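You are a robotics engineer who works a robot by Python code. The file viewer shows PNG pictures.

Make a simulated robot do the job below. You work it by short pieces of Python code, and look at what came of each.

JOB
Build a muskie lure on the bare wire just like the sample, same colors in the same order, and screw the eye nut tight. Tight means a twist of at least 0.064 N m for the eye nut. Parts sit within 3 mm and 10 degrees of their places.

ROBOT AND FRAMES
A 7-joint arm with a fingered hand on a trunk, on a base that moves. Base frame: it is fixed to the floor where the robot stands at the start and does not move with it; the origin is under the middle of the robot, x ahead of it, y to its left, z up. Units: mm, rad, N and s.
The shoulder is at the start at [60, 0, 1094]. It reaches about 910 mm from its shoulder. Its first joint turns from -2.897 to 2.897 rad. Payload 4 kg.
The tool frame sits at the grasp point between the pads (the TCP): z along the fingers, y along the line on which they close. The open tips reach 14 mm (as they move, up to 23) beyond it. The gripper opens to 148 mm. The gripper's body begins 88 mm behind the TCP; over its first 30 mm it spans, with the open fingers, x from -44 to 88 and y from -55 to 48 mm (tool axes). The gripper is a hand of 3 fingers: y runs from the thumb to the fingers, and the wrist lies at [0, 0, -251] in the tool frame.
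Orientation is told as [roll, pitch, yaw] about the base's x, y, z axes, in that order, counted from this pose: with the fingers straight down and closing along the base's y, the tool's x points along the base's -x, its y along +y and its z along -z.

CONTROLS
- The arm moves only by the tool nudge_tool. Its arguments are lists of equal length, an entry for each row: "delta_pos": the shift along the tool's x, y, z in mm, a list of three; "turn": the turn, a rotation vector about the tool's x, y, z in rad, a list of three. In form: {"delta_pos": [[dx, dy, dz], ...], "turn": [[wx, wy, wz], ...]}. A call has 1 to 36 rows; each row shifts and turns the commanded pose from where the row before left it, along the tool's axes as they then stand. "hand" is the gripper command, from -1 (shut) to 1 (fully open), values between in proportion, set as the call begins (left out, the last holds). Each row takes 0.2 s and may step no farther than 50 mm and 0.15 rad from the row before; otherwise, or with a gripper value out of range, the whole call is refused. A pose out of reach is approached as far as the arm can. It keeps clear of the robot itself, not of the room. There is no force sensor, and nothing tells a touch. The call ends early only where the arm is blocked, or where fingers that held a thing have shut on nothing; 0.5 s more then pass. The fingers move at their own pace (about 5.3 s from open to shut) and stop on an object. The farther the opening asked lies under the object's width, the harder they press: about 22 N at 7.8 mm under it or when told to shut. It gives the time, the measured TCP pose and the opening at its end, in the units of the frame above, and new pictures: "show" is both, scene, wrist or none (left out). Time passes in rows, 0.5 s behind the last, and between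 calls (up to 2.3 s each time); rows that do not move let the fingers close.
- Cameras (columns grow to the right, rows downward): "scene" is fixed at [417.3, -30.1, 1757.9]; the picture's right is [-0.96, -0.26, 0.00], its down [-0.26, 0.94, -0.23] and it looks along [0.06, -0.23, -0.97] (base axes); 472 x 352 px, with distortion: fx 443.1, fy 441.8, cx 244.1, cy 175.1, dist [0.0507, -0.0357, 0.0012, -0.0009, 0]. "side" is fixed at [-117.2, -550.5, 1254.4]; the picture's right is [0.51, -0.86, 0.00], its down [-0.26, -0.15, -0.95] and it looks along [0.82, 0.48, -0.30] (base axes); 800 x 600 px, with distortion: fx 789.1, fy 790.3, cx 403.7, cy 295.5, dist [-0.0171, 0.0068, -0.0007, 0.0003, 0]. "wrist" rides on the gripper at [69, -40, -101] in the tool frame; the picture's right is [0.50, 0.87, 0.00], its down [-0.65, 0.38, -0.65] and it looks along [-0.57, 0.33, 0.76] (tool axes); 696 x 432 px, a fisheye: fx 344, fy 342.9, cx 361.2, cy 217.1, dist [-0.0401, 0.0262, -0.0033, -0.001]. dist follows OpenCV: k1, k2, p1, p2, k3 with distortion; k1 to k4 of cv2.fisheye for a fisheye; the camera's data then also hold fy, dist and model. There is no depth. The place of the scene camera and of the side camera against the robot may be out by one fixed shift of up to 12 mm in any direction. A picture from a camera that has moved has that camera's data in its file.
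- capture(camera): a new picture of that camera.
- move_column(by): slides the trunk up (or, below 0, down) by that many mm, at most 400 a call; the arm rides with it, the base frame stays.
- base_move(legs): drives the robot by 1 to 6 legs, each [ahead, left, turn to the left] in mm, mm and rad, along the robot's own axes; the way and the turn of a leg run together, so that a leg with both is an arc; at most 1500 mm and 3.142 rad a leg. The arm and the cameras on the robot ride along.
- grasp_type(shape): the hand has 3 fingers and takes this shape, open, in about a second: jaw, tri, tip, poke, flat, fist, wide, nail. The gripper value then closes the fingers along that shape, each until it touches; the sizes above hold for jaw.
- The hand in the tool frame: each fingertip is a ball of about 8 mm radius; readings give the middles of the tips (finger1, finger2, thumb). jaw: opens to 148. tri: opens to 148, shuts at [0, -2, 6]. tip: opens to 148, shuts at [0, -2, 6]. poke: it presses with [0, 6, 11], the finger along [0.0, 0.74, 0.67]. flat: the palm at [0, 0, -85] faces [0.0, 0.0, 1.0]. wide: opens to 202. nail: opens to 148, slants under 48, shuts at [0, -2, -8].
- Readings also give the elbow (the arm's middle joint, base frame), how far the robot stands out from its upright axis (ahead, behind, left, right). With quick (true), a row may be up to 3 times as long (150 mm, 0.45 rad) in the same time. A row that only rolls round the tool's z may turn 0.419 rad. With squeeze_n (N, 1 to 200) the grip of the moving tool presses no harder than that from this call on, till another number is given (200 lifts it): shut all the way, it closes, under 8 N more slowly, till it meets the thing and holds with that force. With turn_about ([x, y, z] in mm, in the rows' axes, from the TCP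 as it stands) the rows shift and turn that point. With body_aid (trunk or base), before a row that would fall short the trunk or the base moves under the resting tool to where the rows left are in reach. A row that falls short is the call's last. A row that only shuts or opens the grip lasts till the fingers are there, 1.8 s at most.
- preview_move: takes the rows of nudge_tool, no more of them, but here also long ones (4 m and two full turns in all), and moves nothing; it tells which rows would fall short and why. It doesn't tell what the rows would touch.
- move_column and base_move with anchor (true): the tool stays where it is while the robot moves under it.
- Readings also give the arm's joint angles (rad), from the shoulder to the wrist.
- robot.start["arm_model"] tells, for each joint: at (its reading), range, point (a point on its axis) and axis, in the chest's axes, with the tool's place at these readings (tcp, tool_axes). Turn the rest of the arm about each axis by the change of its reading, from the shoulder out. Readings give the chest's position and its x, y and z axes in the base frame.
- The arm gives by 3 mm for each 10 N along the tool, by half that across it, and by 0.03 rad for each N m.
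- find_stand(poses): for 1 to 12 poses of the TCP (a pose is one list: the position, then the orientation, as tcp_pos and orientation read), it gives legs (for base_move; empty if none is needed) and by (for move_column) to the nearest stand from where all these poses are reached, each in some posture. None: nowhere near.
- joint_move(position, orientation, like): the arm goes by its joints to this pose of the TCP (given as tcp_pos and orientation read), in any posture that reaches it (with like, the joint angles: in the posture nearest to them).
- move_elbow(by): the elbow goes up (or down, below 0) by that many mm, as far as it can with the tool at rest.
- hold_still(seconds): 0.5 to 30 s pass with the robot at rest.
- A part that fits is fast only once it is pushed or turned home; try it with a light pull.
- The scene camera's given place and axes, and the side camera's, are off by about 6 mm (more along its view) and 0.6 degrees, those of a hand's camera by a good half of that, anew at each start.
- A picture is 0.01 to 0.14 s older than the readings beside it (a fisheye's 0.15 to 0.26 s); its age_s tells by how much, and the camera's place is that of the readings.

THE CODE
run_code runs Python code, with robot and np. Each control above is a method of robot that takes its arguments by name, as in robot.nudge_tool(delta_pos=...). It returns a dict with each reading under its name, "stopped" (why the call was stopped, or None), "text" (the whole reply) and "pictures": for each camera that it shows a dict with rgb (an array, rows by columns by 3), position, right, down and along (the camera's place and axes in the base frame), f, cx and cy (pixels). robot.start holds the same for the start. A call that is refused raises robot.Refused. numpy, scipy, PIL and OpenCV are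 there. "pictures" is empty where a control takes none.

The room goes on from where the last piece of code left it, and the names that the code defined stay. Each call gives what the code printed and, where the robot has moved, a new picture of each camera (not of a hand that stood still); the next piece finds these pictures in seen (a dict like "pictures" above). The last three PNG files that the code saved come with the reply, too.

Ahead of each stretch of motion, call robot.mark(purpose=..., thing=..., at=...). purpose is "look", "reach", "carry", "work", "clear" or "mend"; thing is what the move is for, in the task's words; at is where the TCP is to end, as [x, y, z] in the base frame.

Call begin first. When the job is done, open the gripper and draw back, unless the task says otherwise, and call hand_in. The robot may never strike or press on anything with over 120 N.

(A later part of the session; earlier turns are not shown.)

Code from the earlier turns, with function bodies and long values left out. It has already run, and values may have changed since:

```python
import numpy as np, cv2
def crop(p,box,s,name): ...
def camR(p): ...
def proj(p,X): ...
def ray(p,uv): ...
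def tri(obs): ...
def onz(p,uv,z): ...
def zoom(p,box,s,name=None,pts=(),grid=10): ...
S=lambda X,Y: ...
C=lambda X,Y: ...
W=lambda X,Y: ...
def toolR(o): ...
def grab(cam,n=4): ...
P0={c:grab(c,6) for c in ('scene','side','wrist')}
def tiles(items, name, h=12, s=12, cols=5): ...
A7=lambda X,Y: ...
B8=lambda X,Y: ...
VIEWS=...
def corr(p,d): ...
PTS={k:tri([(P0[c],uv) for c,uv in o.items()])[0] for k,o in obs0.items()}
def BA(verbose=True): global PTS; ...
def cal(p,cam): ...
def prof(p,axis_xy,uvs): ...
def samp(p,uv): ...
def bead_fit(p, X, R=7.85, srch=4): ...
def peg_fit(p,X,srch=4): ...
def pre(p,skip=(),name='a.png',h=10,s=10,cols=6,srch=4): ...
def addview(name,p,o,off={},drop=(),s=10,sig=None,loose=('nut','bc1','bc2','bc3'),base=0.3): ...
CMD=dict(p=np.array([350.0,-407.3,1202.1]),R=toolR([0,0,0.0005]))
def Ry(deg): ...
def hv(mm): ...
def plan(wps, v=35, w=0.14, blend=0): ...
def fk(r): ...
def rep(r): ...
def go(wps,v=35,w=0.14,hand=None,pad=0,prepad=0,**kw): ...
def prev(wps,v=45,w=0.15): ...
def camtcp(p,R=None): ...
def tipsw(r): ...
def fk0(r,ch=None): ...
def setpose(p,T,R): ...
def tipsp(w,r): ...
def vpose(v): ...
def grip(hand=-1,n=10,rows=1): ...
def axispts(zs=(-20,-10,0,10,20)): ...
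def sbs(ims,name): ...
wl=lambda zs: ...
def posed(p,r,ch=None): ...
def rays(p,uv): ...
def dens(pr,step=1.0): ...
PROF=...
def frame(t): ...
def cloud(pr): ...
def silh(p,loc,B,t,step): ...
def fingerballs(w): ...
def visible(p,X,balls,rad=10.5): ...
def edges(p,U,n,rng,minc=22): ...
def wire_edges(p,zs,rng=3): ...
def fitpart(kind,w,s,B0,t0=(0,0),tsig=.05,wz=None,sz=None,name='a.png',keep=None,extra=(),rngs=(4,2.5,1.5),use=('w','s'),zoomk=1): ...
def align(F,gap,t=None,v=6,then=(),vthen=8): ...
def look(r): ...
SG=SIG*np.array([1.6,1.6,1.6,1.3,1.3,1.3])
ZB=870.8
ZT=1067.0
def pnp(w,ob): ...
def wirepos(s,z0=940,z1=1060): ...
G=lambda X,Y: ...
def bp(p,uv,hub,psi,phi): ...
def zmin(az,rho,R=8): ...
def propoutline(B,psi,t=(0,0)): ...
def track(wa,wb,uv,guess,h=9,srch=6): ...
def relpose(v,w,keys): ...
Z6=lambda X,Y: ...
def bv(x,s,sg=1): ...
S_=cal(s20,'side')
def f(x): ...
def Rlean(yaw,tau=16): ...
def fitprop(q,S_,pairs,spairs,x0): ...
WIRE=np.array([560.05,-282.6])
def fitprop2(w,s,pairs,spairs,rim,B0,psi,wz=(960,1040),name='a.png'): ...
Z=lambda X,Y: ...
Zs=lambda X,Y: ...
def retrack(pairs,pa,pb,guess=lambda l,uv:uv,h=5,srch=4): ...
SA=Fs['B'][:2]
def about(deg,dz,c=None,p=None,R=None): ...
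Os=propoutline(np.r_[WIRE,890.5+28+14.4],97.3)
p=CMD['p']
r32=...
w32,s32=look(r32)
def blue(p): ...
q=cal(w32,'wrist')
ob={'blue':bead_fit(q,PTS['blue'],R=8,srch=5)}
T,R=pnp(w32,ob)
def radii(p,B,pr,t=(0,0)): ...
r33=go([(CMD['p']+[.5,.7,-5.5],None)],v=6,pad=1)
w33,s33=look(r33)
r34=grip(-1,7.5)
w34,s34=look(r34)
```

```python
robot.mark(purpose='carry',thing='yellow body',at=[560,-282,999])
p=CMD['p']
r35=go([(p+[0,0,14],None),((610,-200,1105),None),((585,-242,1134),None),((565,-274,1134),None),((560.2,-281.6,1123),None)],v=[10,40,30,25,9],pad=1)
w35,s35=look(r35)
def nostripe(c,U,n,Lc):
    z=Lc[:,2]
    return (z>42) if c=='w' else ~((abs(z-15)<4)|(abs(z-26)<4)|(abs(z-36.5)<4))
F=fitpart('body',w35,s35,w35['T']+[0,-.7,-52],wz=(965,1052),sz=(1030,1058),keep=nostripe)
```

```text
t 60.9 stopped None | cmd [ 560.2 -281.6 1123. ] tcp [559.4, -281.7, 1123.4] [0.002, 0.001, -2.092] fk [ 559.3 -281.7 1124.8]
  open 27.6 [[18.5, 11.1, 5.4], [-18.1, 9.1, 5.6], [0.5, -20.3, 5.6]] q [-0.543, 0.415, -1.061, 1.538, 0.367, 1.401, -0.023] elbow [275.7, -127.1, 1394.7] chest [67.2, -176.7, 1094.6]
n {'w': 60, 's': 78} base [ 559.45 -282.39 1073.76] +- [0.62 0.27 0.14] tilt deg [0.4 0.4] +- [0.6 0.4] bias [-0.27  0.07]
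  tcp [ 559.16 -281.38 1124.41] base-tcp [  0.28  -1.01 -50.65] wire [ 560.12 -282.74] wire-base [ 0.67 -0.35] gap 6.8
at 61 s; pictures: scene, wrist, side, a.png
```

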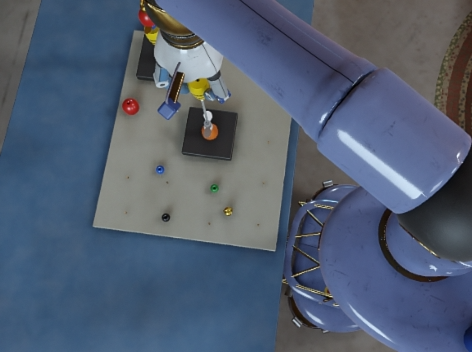

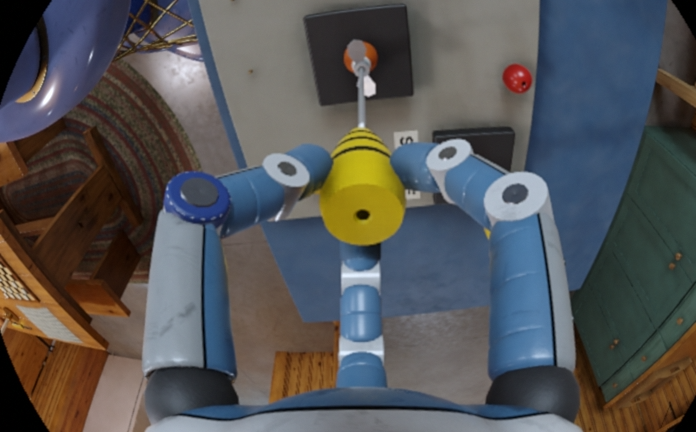

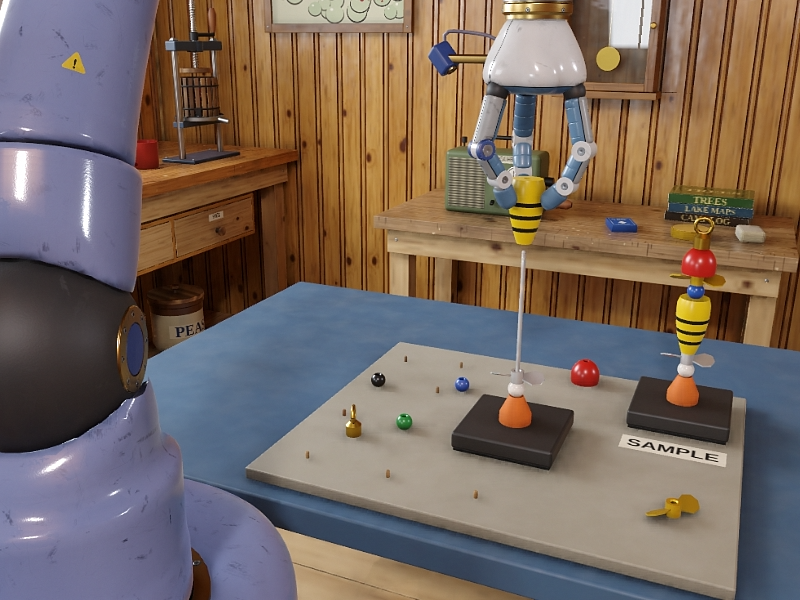

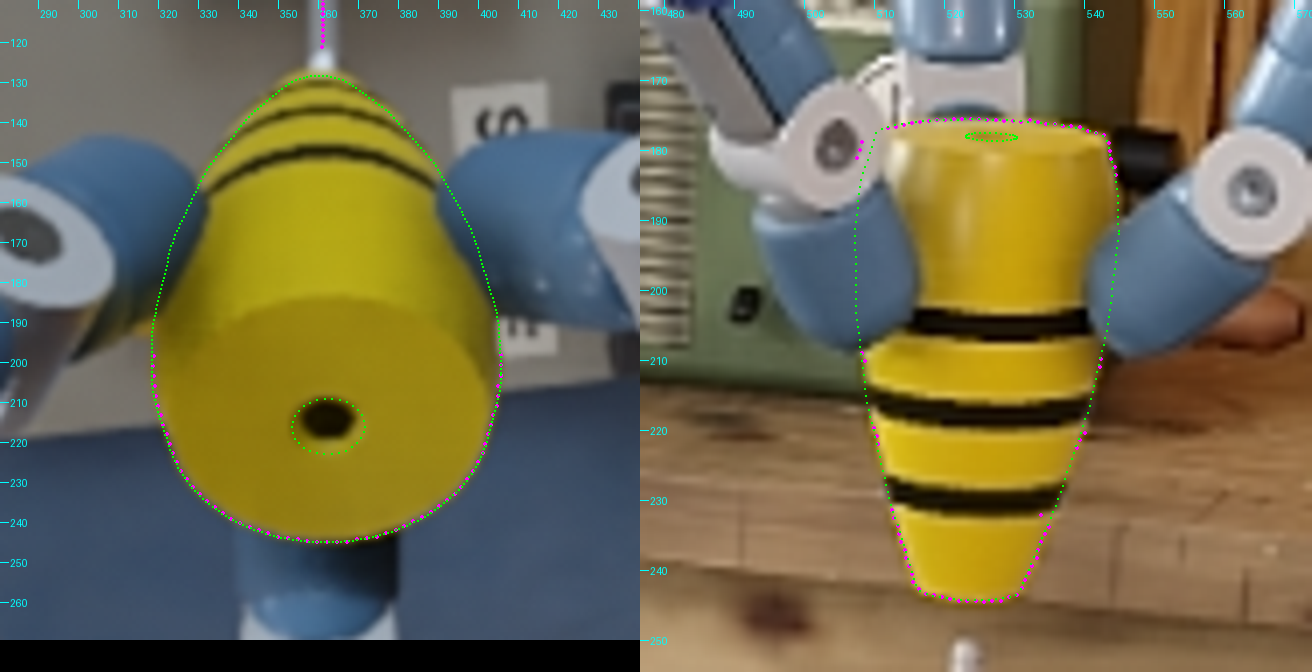

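```python
r36=align(F,2.5,t=(.3,.3),v=5,then=[14],vthen=3.5); w36,s36=look(r36)
F=fitpart('body',w36,s36,np.r_[WIRE,ZT-11.5],wz=(965,1036),sz=(1020,1048),keep=nostripe)
```

```text
t 62.7 stopped None | cmd [ 560.6 -282.2 1104.7] tcp [560.9, -282.6, 1106.7] [0.002, 0.001, -2.092] fk [ 560.2 -283.  1106.7]
  open 28.1 [[19.3, 10.7, 6.0], [-17.6, 11.3, 6.8], [0.5, -20.3, 5.6]] q [-0.538, 0.426, -1.049, 1.581, 0.377, 1.349, -0.033] elbow [275.5, -124.8, 1393.2] chest [67.2, -176.7, 1094.6]
n {'w': 59, 's': 80} base [ 559.88 -282.61 1055.48] +- [0.67 0.29 0.16] tilt deg [ 0.5 -0. ] +- [0.6 0.4] bias [-0.32 -0.04]
  tcp [ 559.75 -282.05 1106.11] base-tcp [  0.13  -0.55 -50.63] wire [ 560.17 -282.97] wire-base [ 0.28 -0.36] gap -11.5
at 63 s; pictures: scene, wrist, side, a.png
```

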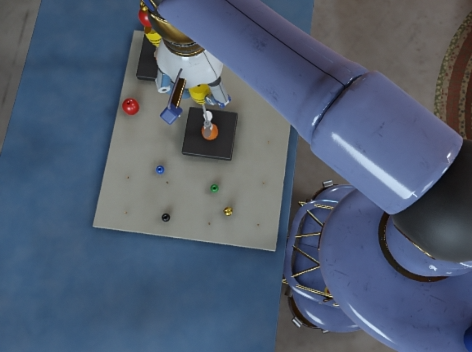

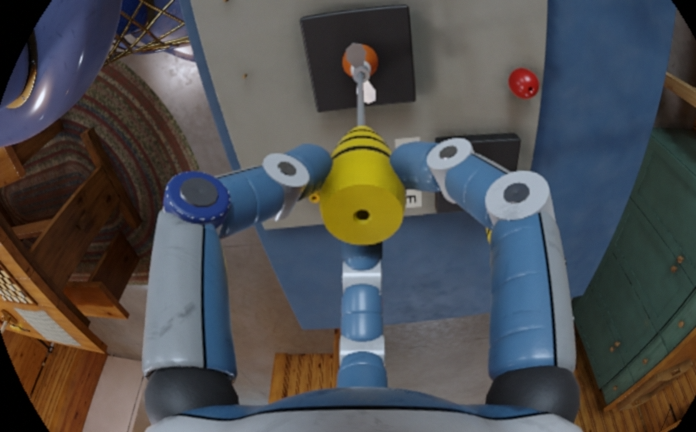

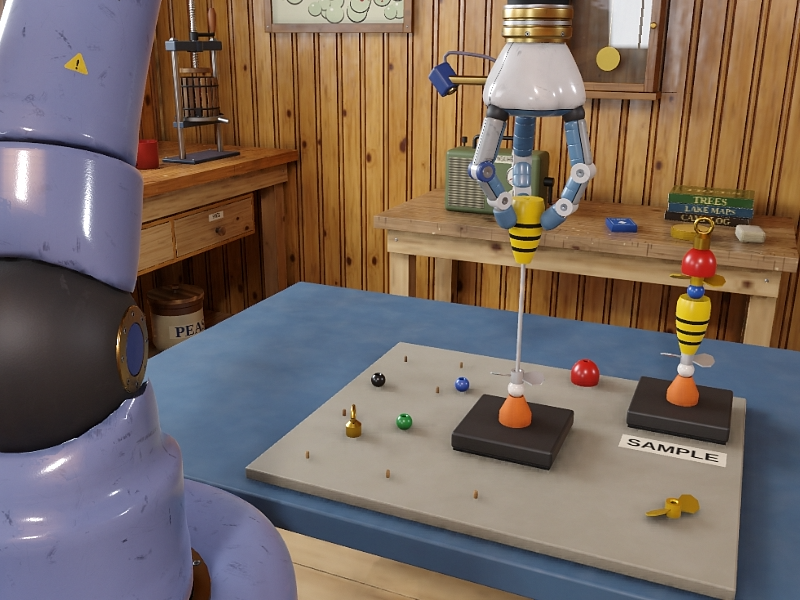

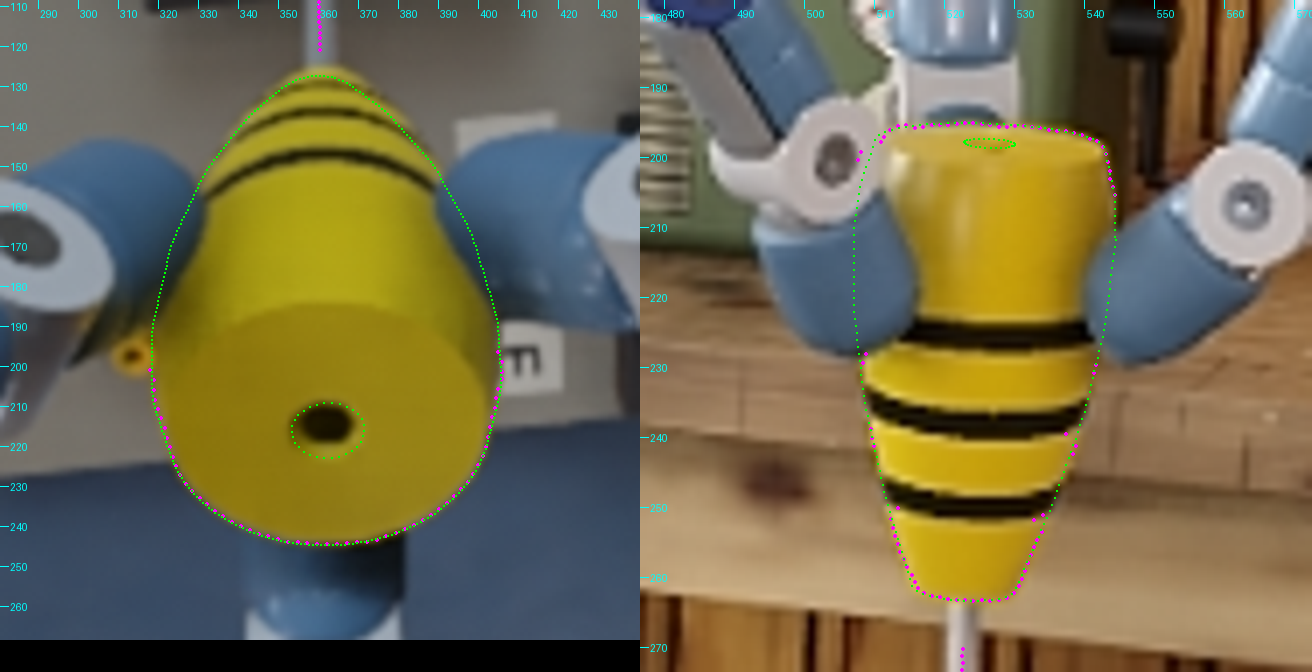

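```python
r37=go([(CMD['p']+[0,0,-50],None),(CMD['p']+[0,0.2,-100],None),(CMD['p']+[0,0.2,-108.5],None)],v=[9,13,8]); w37,s37=look(r37)
robot.mark(purpose='clear',thing='yellow body',at=[560,-282,997])
r38=grip(hv(46),10); w38,s38=look(r38)
sbs([zoom(s37,(460,220,590,440),4),zoom(s38,(460,220,590,440),4,pts=proj(S_,Os[::4]))],'a.png'); print(wirepos(s38,1020,1060))
```

```text
t 65.4 stopped None | cmd [ 560.6 -282.   996.2] tcp [560.7, -282.5, 996.7] [0.007, 0.007, -2.091] fk [ 560.7 -283.   997.5]
  open 28.0 [[17.8, 11.0, 6.4], [-18.0, 10.0, 6.0], [-0.4, -21.8, 5.3]] q [-0.482, 0.538, -0.958, 1.789, 0.503, 1.072, -0.134] elbow [309.6, -114.1, 1371.8] chest [67.2, -176.7, 1094.5]
t 66.8 stopped None | cmd [ 560.6 -282.   996.2] tcp [560.8, -282.4, 996.9] [0.007, 0.007, -2.093] fk [ 561.5 -281.8  997.6]
  open 44.7 [[25.8, 16.3, 6.1], [-26.9, 14.8, 6.0], [0.0, -31.0, 5.4]] q [-0.482, 0.536, -0.958, 1.789, 0.504, 1.072, -0.134] elbow [309.6, -116.4, 1374.0] chest [67.7, -175.8, 1094.0]
[(1020, 0.45), (1040, 0.33)]
at 67 s; pictures: scene, wrist, side, a.png
```

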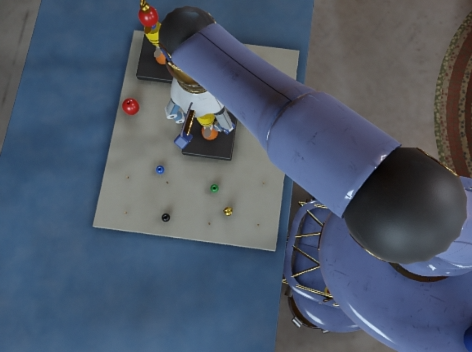

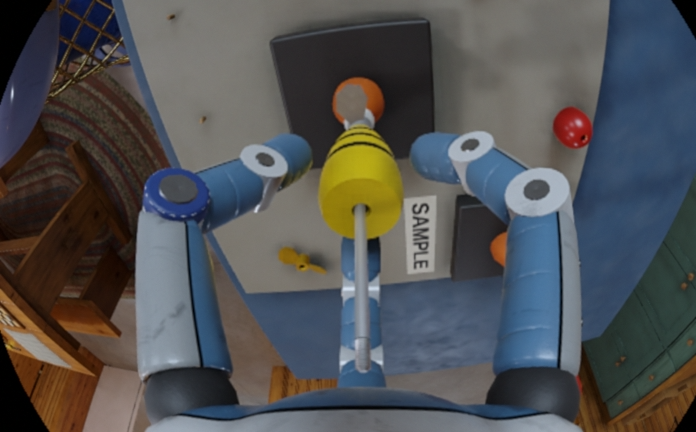

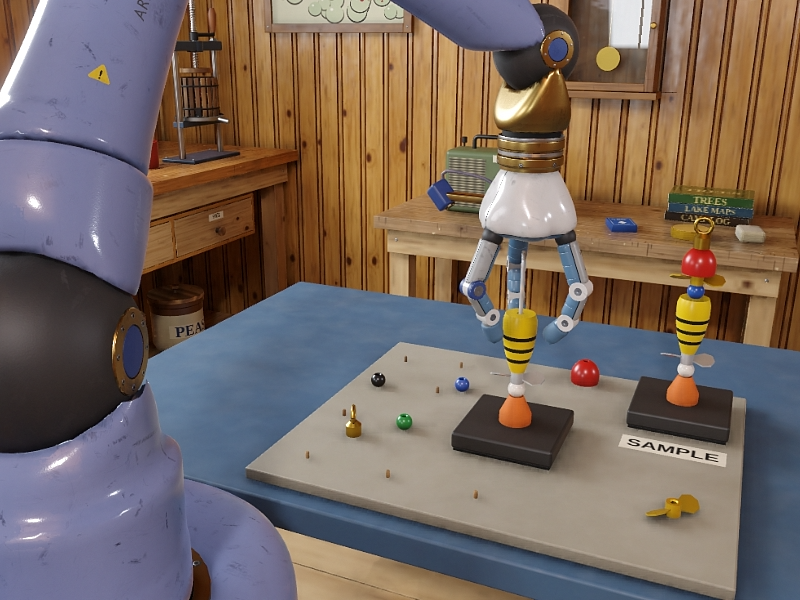

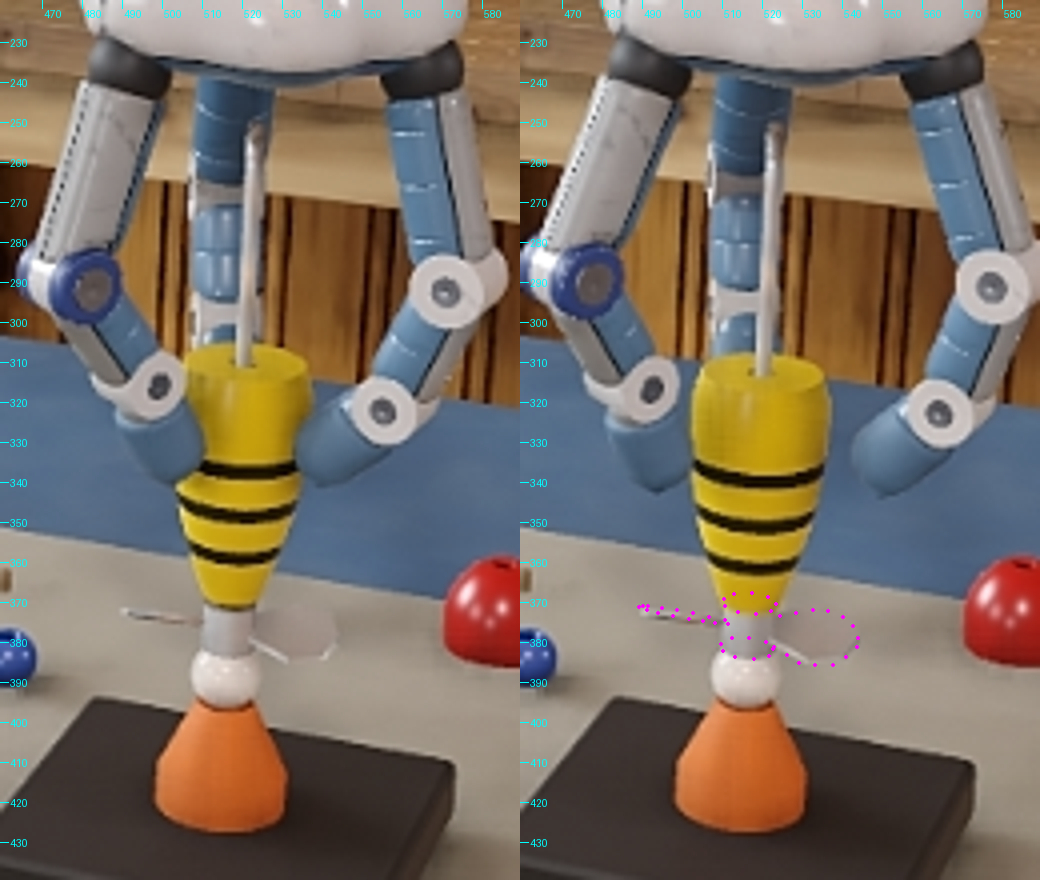

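```python
p=CMD['p']
robot.mark(purpose='clear',thing='yellow body',at=(p+[42,24,38]).round().tolist())
r39=go([(p+[0,0,33],None),(p+[42,24,38],None)],v=[20,25])
robot.mark(purpose='reach',thing='blue bead',at=[638,-186,886])
r40=go([((632,-200,1005),Ry(-106)),((637.6,-185,960),Ry(-102)),((637.6,-185,912),None),((637.6,-185,895),None)],v=[35,35,30,12],hand=hv(28),pad=1)
w40,s40=look(r40); print(w40['T'])
o40=pre(w40,srch=6,h=24,s=5,cols=5,skip=('otop','white','wbot','stop','ytop'),name='b.png')
```

```text
t 68.3 stopped None | cmd [ 602.6 -258.  1034.2] tcp [602.5, -257.1, 1033.7] [0.007, 0.004, -2.094] fk [ 602.6 -255.9 1034.8]
  open 44.8 [[25.8, 16.3, 6.1], [-26.9, 14.8, 6.0], [0.0, -31.0, 5.4]] q [-0.492, 0.593, -0.958, 1.581, 0.513, 1.229, -0.037] elbow [324.8, -106.4, 1362.1] chest [67.6, -175.8, 1094.4]
t 70.2 stopped None | cmd [ 637.6 -185.   895. ] tcp [637.9, -186.1, 897.4] [-0.002, -0.001, -1.781] fk [ 638.3 -184.6  897.5]
  open 28.2 [[19.4, 10.9, 6.3], [-19.3, 10.3, 6.1], [0.1, -22.1, 6.0]] q [-0.475, 0.819, -0.733, 1.595, 0.63, 0.977, -0.253] elbow [374.2, -74.3, 1304.7] chest [67.8, -175.7, 1094.4]
[ 637.64835877 -185.86549326  897.36911077]
at 70 s; pictures: scene, wrist, side, b.png
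```

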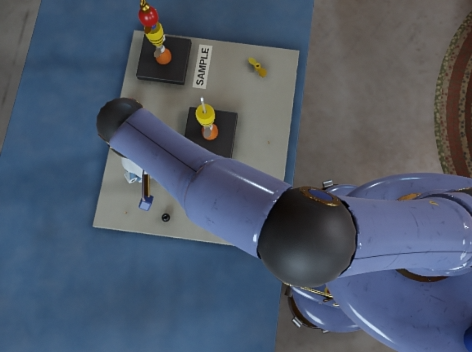

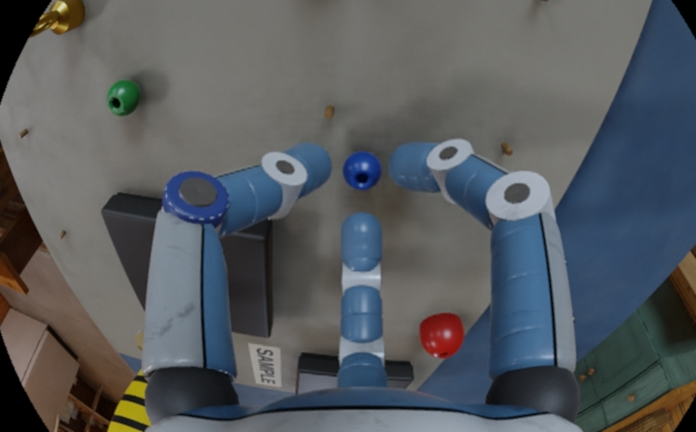

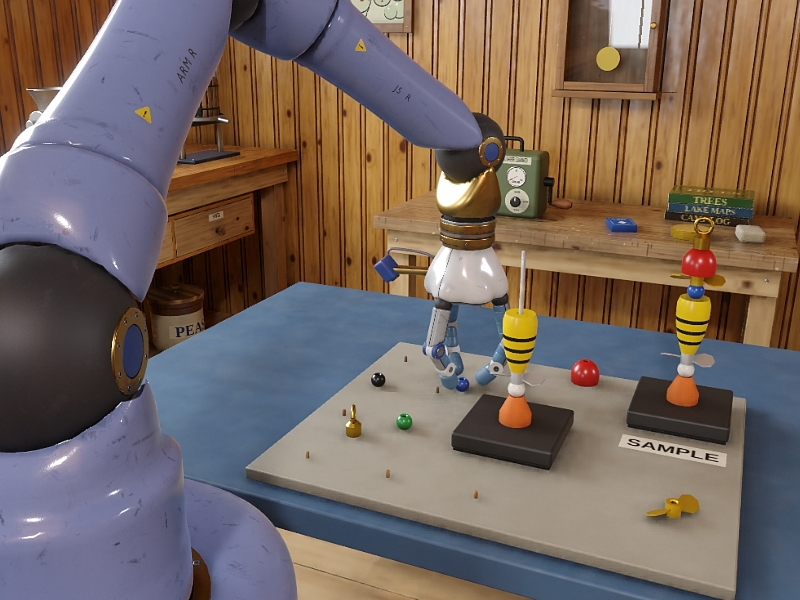

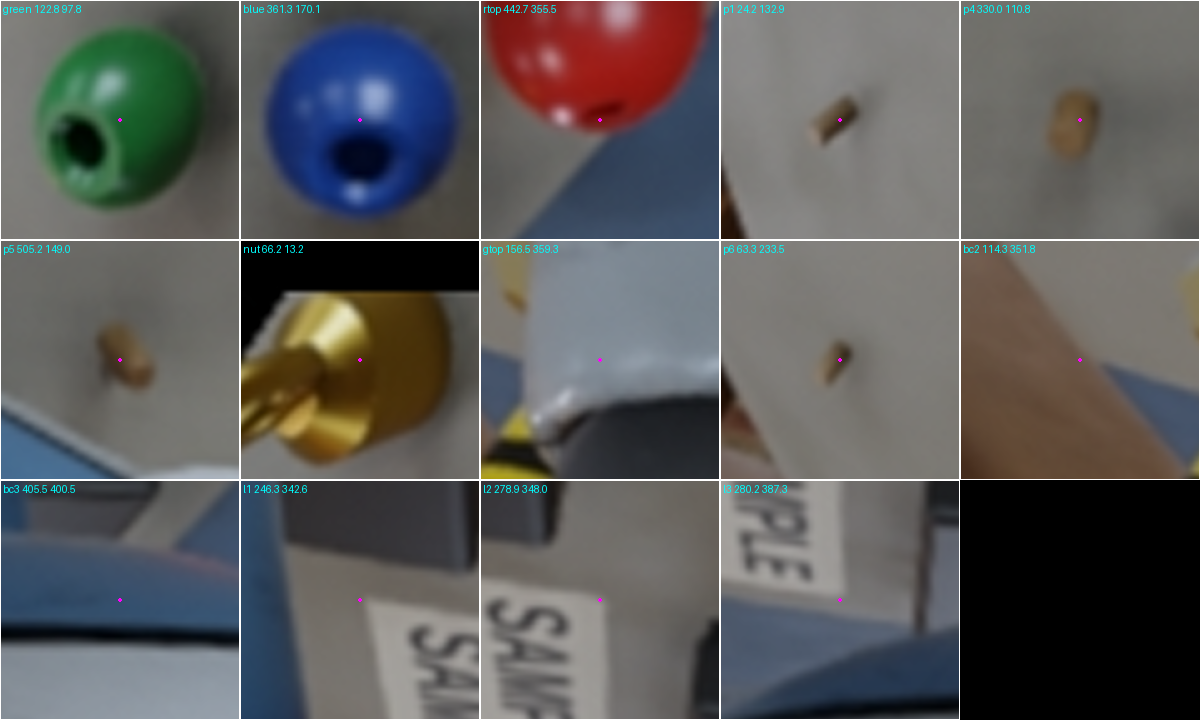

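```python
addview('w40',w40,o40,s=5,off=dict(green=(0,-2),blue=(1,0),rtop=(2,-7),p1=(-7,1),p4=(-5,4),p5=(5,-3),p6=(-5,2),l1=(5,-2),l2=(6,-5),l3=(5,-6)),sig=SG,base=.4)
T,R=pnp(w40,{k:v[0] for k,v in VIEWS['w40']['obs'].items()}); X=onz(cal(setpose(w40,T,R),'wrist'),VIEWS['w40']['obs']['blue'][0],ZB+7.2); print(T,X,X-T)
d=np.r_[X[:2],ZB+15.3]-T; assert np.abs(d[:2]).max()<3 and -14<d[2]<-8
r41=go([(CMD['p']+d,None)],v=7,pad=1); w41,s41=look(r41)
T,R=relpose('w40',w41,['green','blue','p4','p5','p6','l1','l2']); print(T,X-T)
sbs([zoom(w41,(300,125,420,245),6,pts=axispts((8.2,))),zoom(s41,(425,345,500,415),10)],'a.png')
```

```text
res [-0.3  0.1  0.4  0.2  0.6 -0.1 -0.  -0.3 -0.   0.1 -0.4  0.  -0.2 -0.1
  0.1 -0.6 -0.1 -0.1 -0.1  0.4]
[ 637.10683426 -186.2081522   898.4469621 ] [ 637.41540967 -185.81549869  878.        ] [  0.30857542   0.39265351 -20.4469621 ]
t 70.8 stopped None | cmd [ 637.9 -184.6  882.7] tcp [638.5, -185.3, 886.5] [0.0, 0.0, -1.781] fk [ 638.5 -183.7  887.9]
  open 28.2 [[19.4, 10.9, 6.3], [-19.3, 10.3, 6.1], [0.1, -22.1, 6.0]] q [-0.466, 0.838, -0.719, 1.595, 0.641, 0.958, -0.258] elbow [379.4, -78.8, 1297.7] chest [67.0, -175.0, 1095.4]
['green', 'blue', 'p4', 'p5', 'p6', 'l1', 'l2']
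res [-0.1 -0.3  0.5 -0.3 -0.2  0.1 -0.2  0.6 -0.1  0.2 -0.2 -1.4  0.2  0.5]
[ 638.32542063 -186.17100788  887.3154033 ] [-0.91001095  0.35550918 -9.3154033 ]
at 71 s; pictures: scene, wrist, side, a.png
```

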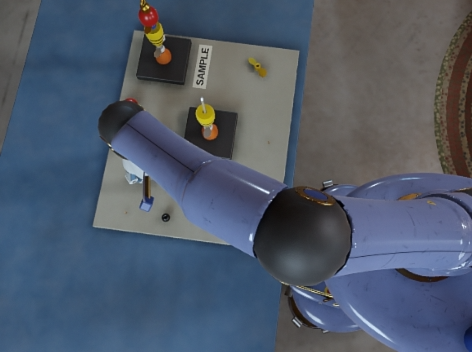

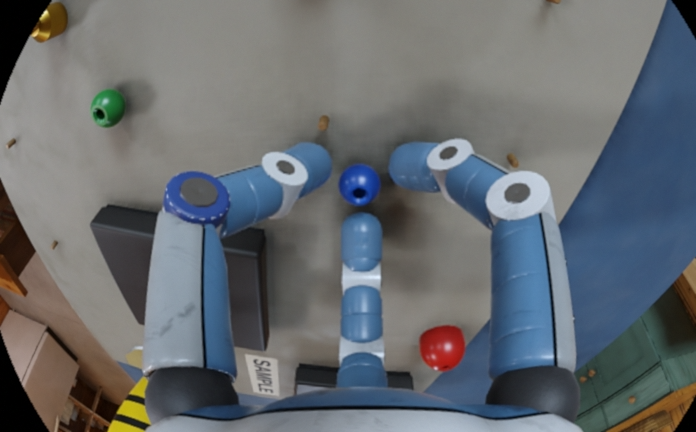

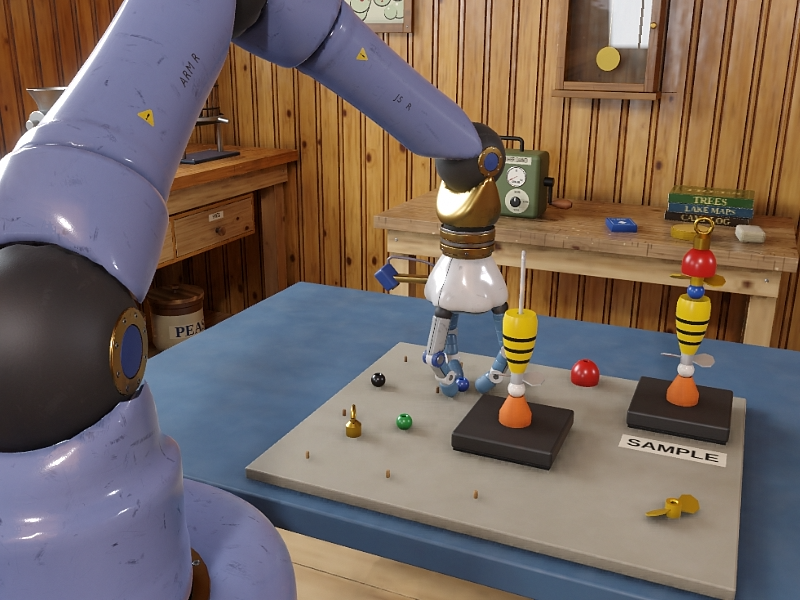

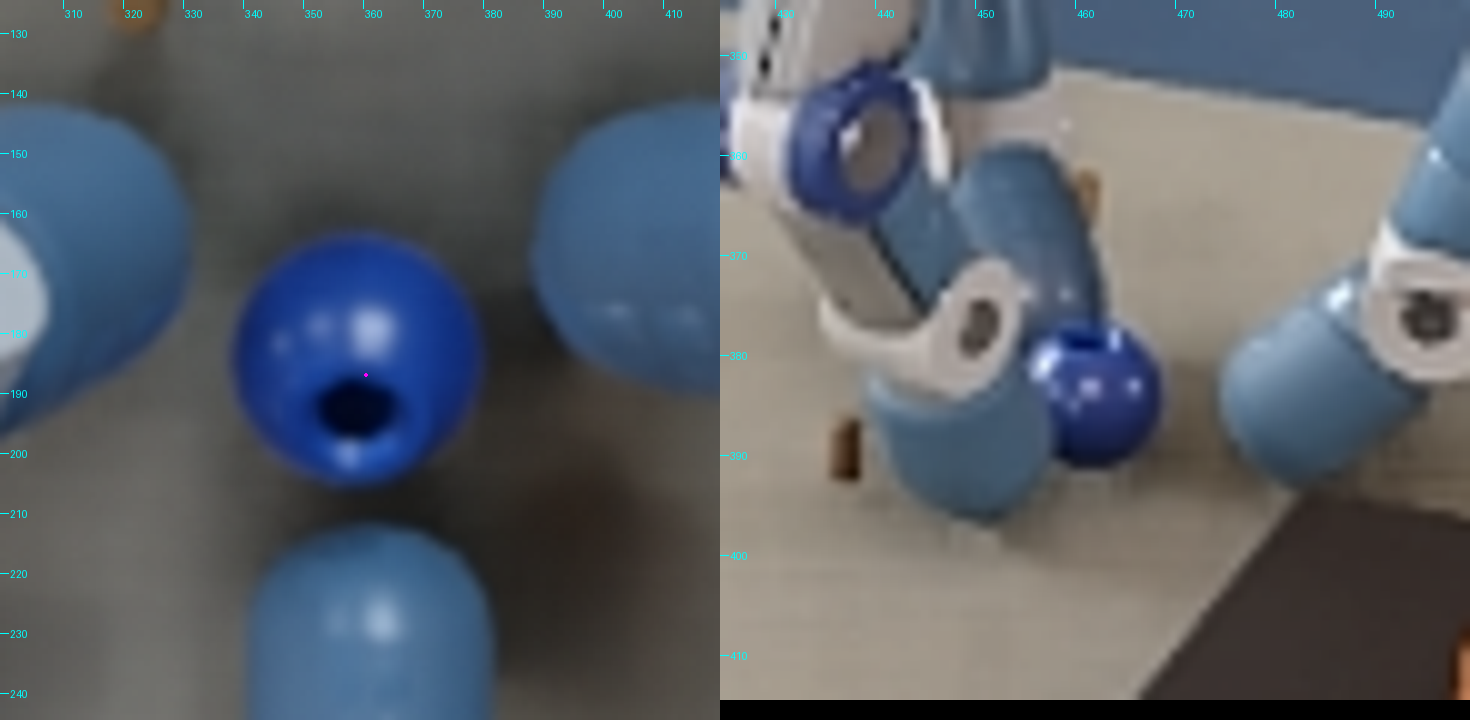

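```python
r42=go([(CMD['p']+[-.5,.1,.6],None)],hand=-1,squeeze_n=7,pad=4); w42,s42=look(r42)
sbs([zoom(w42,(300,125,420,245),6,pts=axispts((8.2,))),zoom(s42,(425,345,500,415),10)],'a.png')
```

```text
t 72.8 stopped None | cmd [ 637.4 -184.5  883.3] tcp [638.3, -184.9, 887.2] [0.0, 0.0, -1.781] fk [ 638.2 -183.7  888. ]
  open 14.0 [[11.9, 7.3, 5.2], [-12.2, 6.5, 4.9], [-0.3, -13.7, 4.6]] q [-0.466, 0.836, -0.719, 1.597, 0.641, 0.958, -0.258] elbow [380.4, -78.4, 1301.1] chest [67.2, -175.0, 1095.2]
at 73 s; pictures: scene, wrist, side, a.png
```

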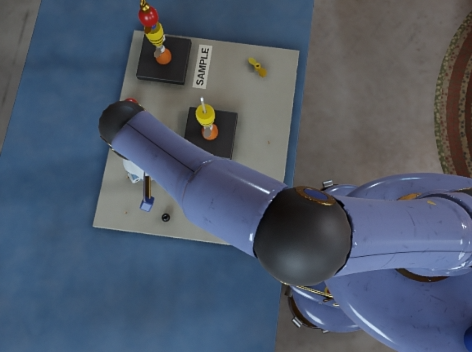

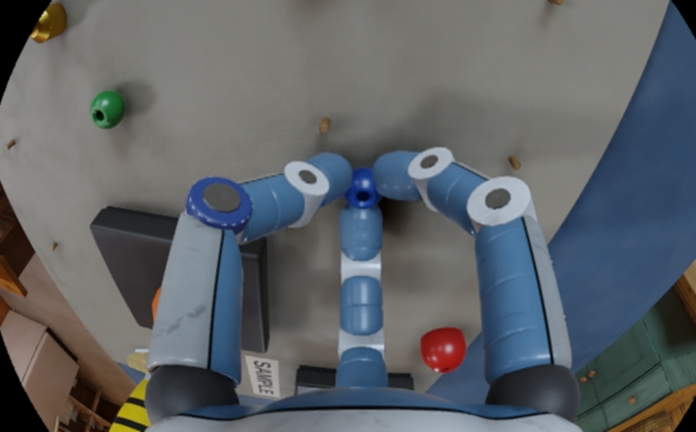

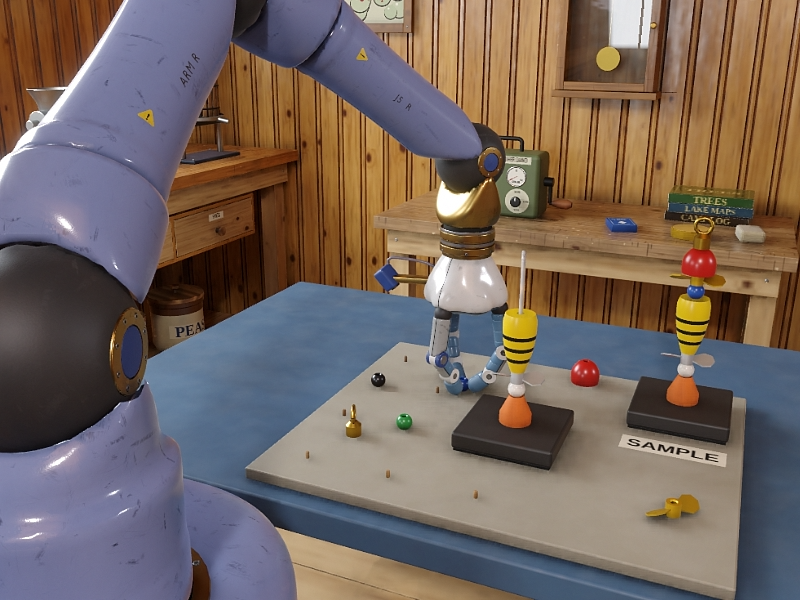

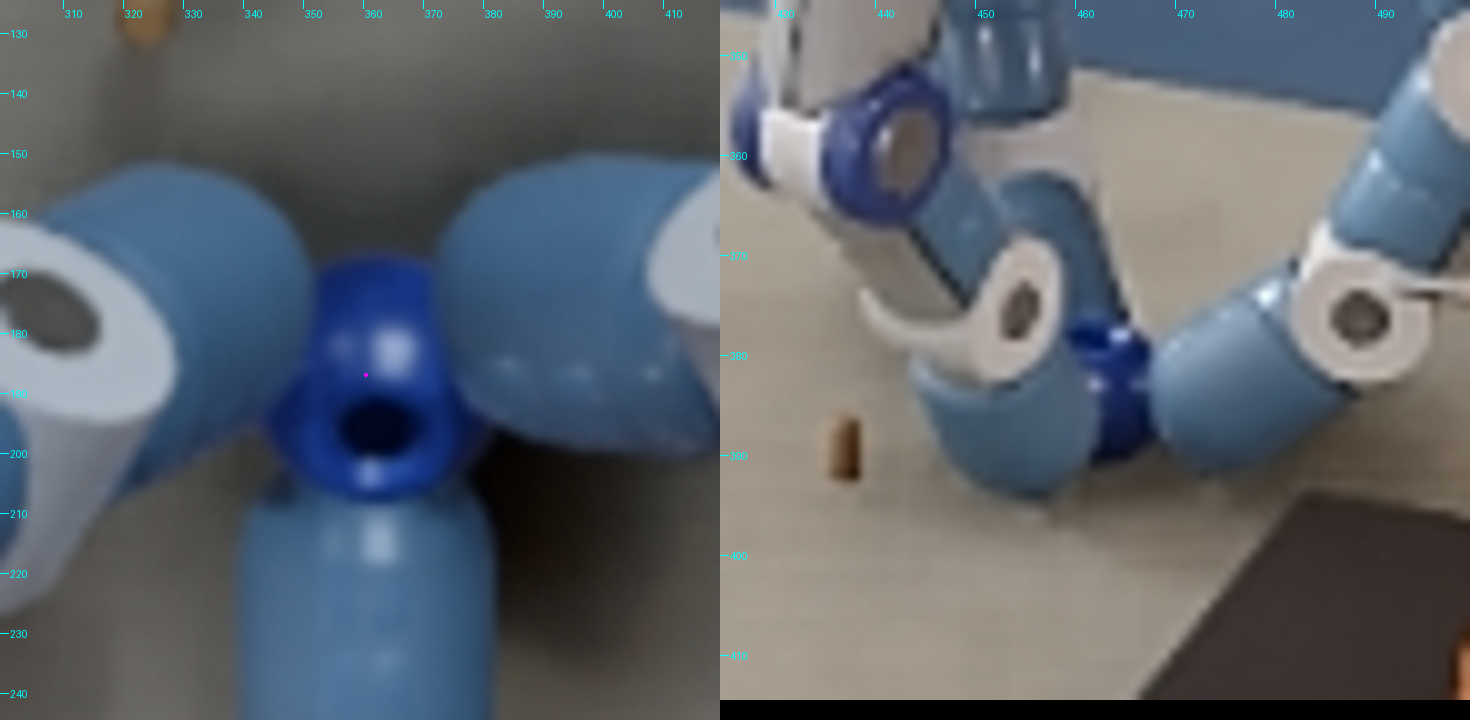

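```python
robot.mark(purpose='carry',thing='blue bead',at=[560,-282,1023])
p=CMD['p']
r43=go([(p+[0,0,16],None),((618,-210,1070),Ry(-114)),((598,-235,1098),Ry(-118)),((566,-274,1098),Ry(-120)),((559.7,-281.2,1085),None)],v=[10,42,30,25,9],pad=1)
w43,s43=look(r43)
F=fitpart('bead',w43,s43,w43['T']+[0.6,-.5,-16],tsig=.01,wz=(1022,1052),sz=(1030,1058),zoomk=1.3)
```

```text
t 75.6 stopped None | cmd [ 559.7 -281.2 1085. ] tcp [560.1, -281.2, 1084.8] [-0.002, 0.003, -2.097] fk [ 560.1 -280.8 1086.7]
  open 13.4 [[11.9, 7.3, 5.2], [-10.9, 7.0, 5.2], [-0.3, -13.7, 4.6]] q [-0.541, 0.447, -1.049, 1.625, 0.401, 1.306, -0.049] elbow [284.2, -117.7, 1390.1] chest [67.9, -175.9, 1094.4]
n {'w': 14, 's': 15} base [ 559.36 -282.65 1069.42] +- [0.35 0.34 0.15] tilt deg [0. 0.] +- [0.6 0.6] bias [0.49 0.12]
  tcp [ 559.45 -282.08 1085.74] base-tcp [ -0.09  -0.57 -16.32] wire [ 560.11 -282.83] wire-base [ 0.75 -0.18] gap 2.4
at 76 s; pictures: scene, wrist, side, a.png
```

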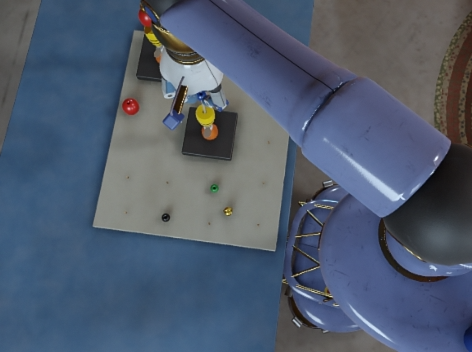

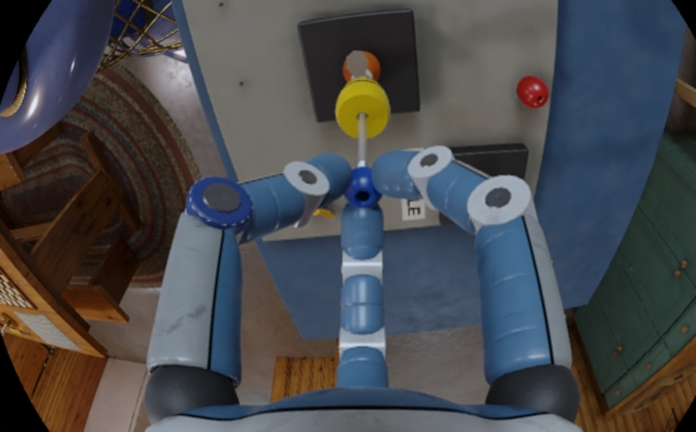

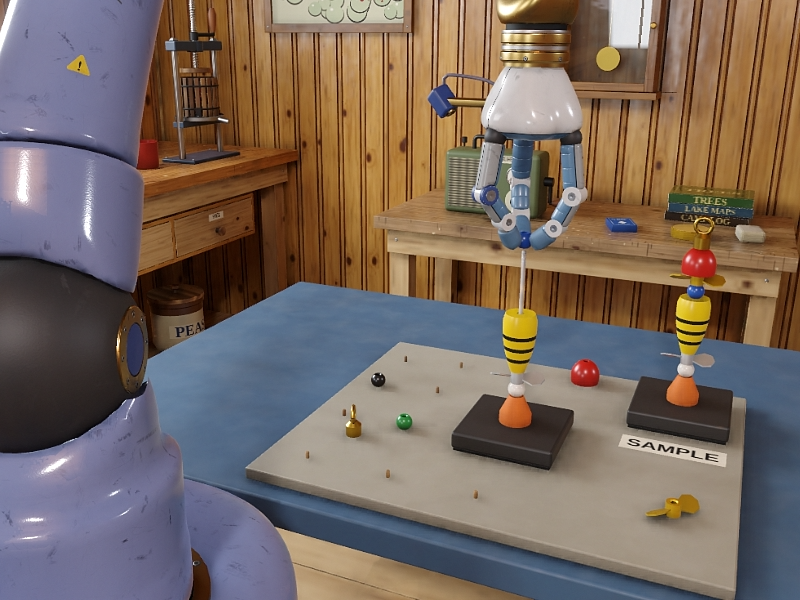

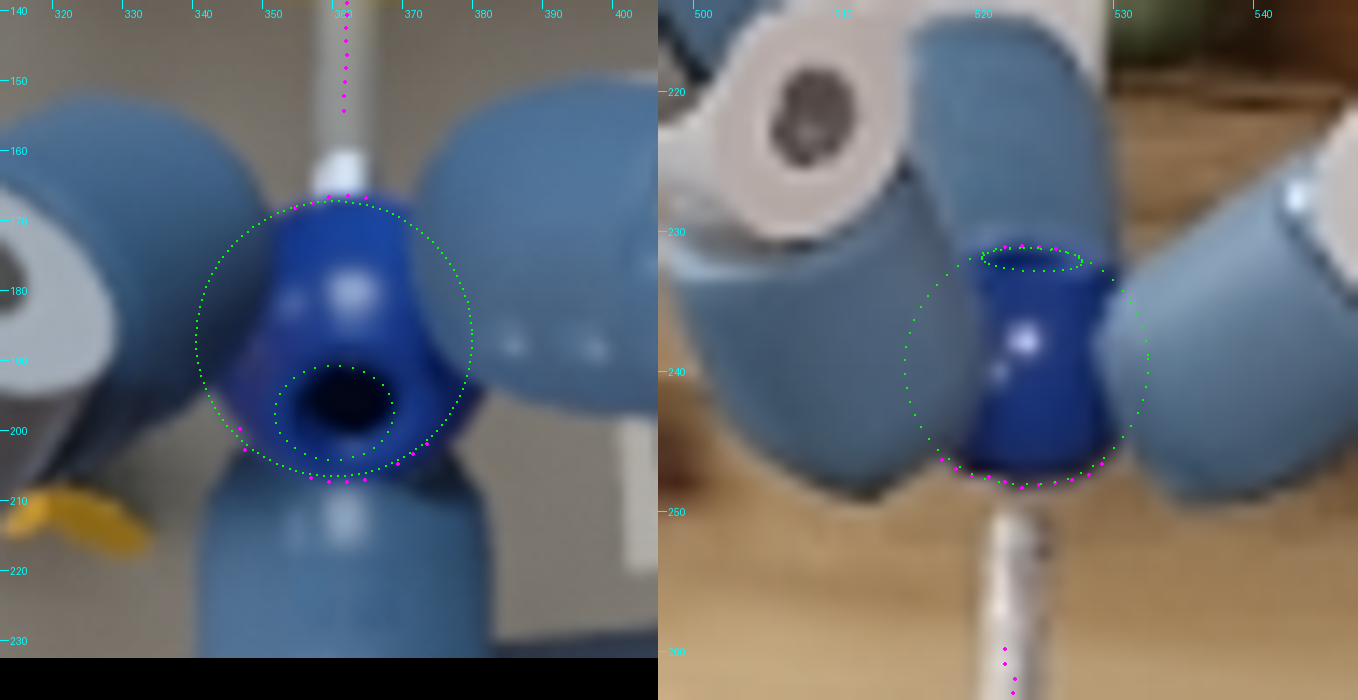

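```python
r44=go([(CMD['p']+[.1,-.1,-10],None)],v=3.5,pad=1); w44,s44=look(r44)
sbs([zoom(w44,(300,125,420,245),6,pts=axispts((8.2,))),zoom(s44,(485,215,560,285),10)],'a.png')
```

```text
t 76.9 stopped None | cmd [ 559.8 -281.3 1075. ] tcp [560.2, -282.8, 1075.7] [-0.002, 0.003, -2.097] fk [ 561.1 -281.  1076.4]
  open 13.6 [[11.9, 7.3, 5.2], [-12.6, 6.7, 4.8], [-0.3, -13.7, 4.6]] q [-0.534, 0.457, -1.038, 1.644, 0.41, 1.279, -0.056] elbow [286.1, -118.4, 1389.9] chest [67.9, -175.9, 1094.4]
at 77 s; pictures: scene, wrist, side, a.png
```

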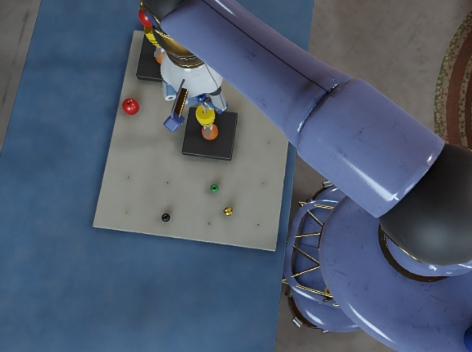

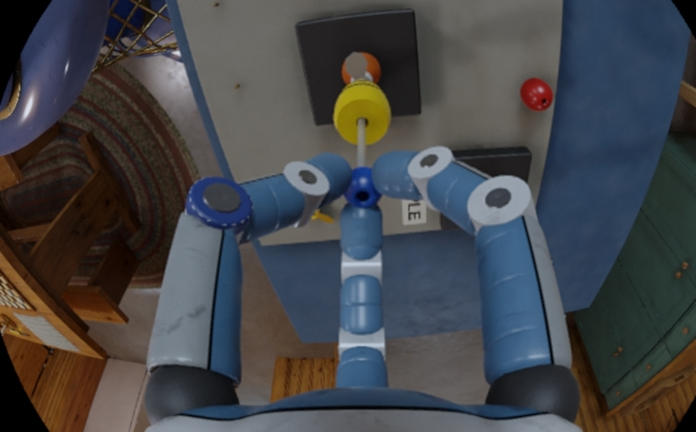

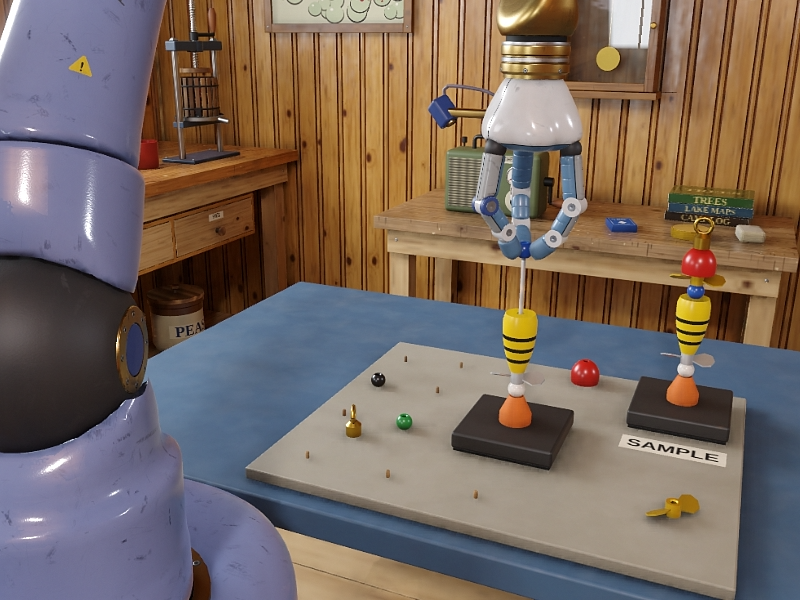

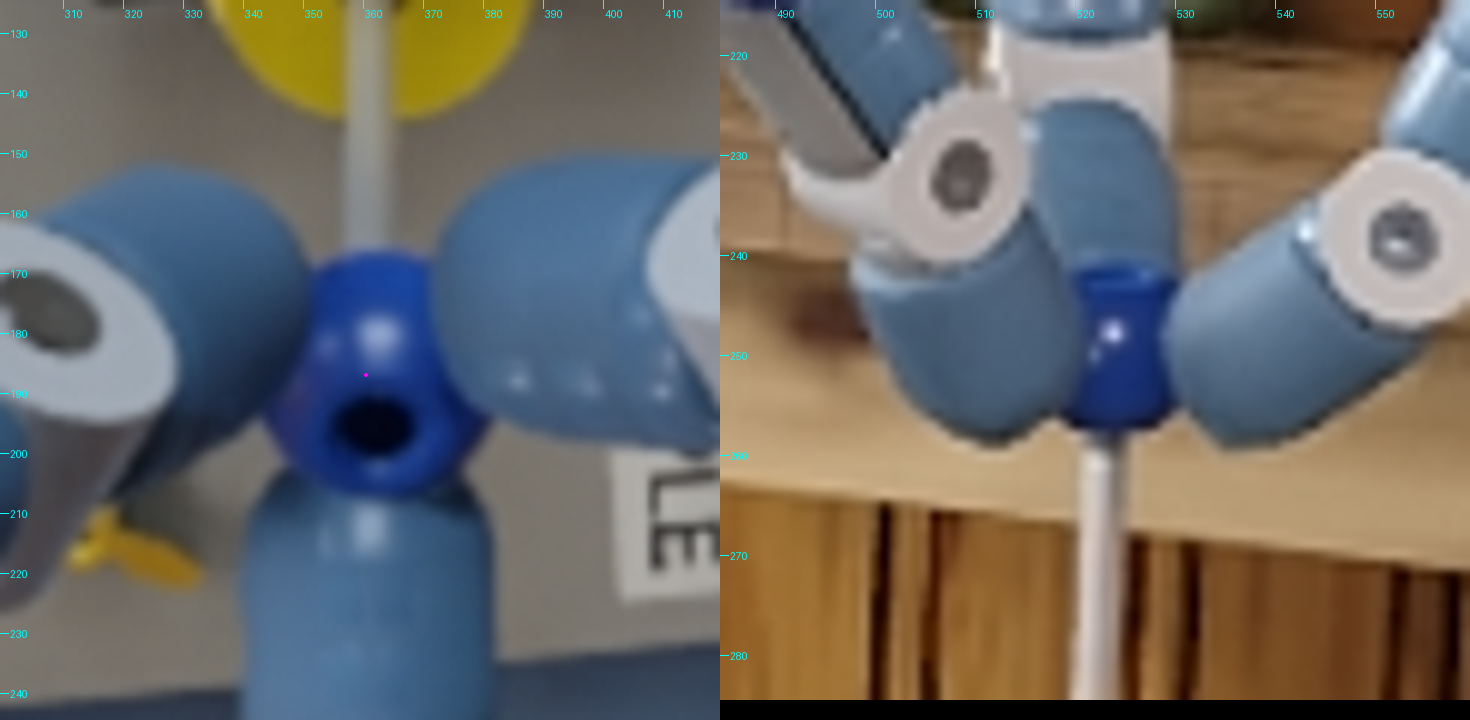

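```python
r45=go([(CMD['p']+[-.2,0,-12],None),(CMD['p']+[-.2,0,-52.5],None)],v=[7,11])
robot.mark(purpose='clear',thing='blue bead',at=[560,-282,1023])
r46=grip(hv(28),10); w46,s46=look(r46)
zoom(s46,(460,220,590,440),4,'a.png')
ims=[]
for psi in (140,144):
    Og=propoutline(PTS['gtop']-[0,0,12],psi); ims.append(zoom(P0['side'],(635,480,715,530),8,pts=proj(cal(P0['side'],'side'),Og)))
sbs(ims,'b.png')
```

```text
t 78.8 stopped None | cmd [ 559.6 -281.3 1022.5] tcp [560.9, -281.5, 1023.7] [-0.004, 0.003, -2.097] fk [ 559.9 -281.3 1023.9]
  open 13.6 [[11.9, 7.3, 5.2], [-12.6, 6.7, 4.8], [-0.3, -13.7, 4.6]] q [-0.501, 0.506, -0.984, 1.745, 0.461, 1.145, -0.099] elbow [301.5, -118.2, 1376.6] chest [67.8, -175.9, 1094.4]
t 80.0 stopped None | cmd [ 559.6 -281.3 1022.5] tcp [561.1, -281.5, 1023.7] [-0.002, 0.003, -2.097] fk [ 560.  -281.3 1023.8]
  open 27.8 [[19.2, 11.3, 6.4], [-17.6, 10.1, 5.9], [-0.1, -21.0, 6.0]] q [-0.501, 0.506, -0.984, 1.745, 0.461, 1.145, -0.099] elbow [299.7, -116.1, 1380.6] chest [67.9, -175.9, 1094.4]
at 80 s; pictures: scene, wrist, side, a.png, b.png
```

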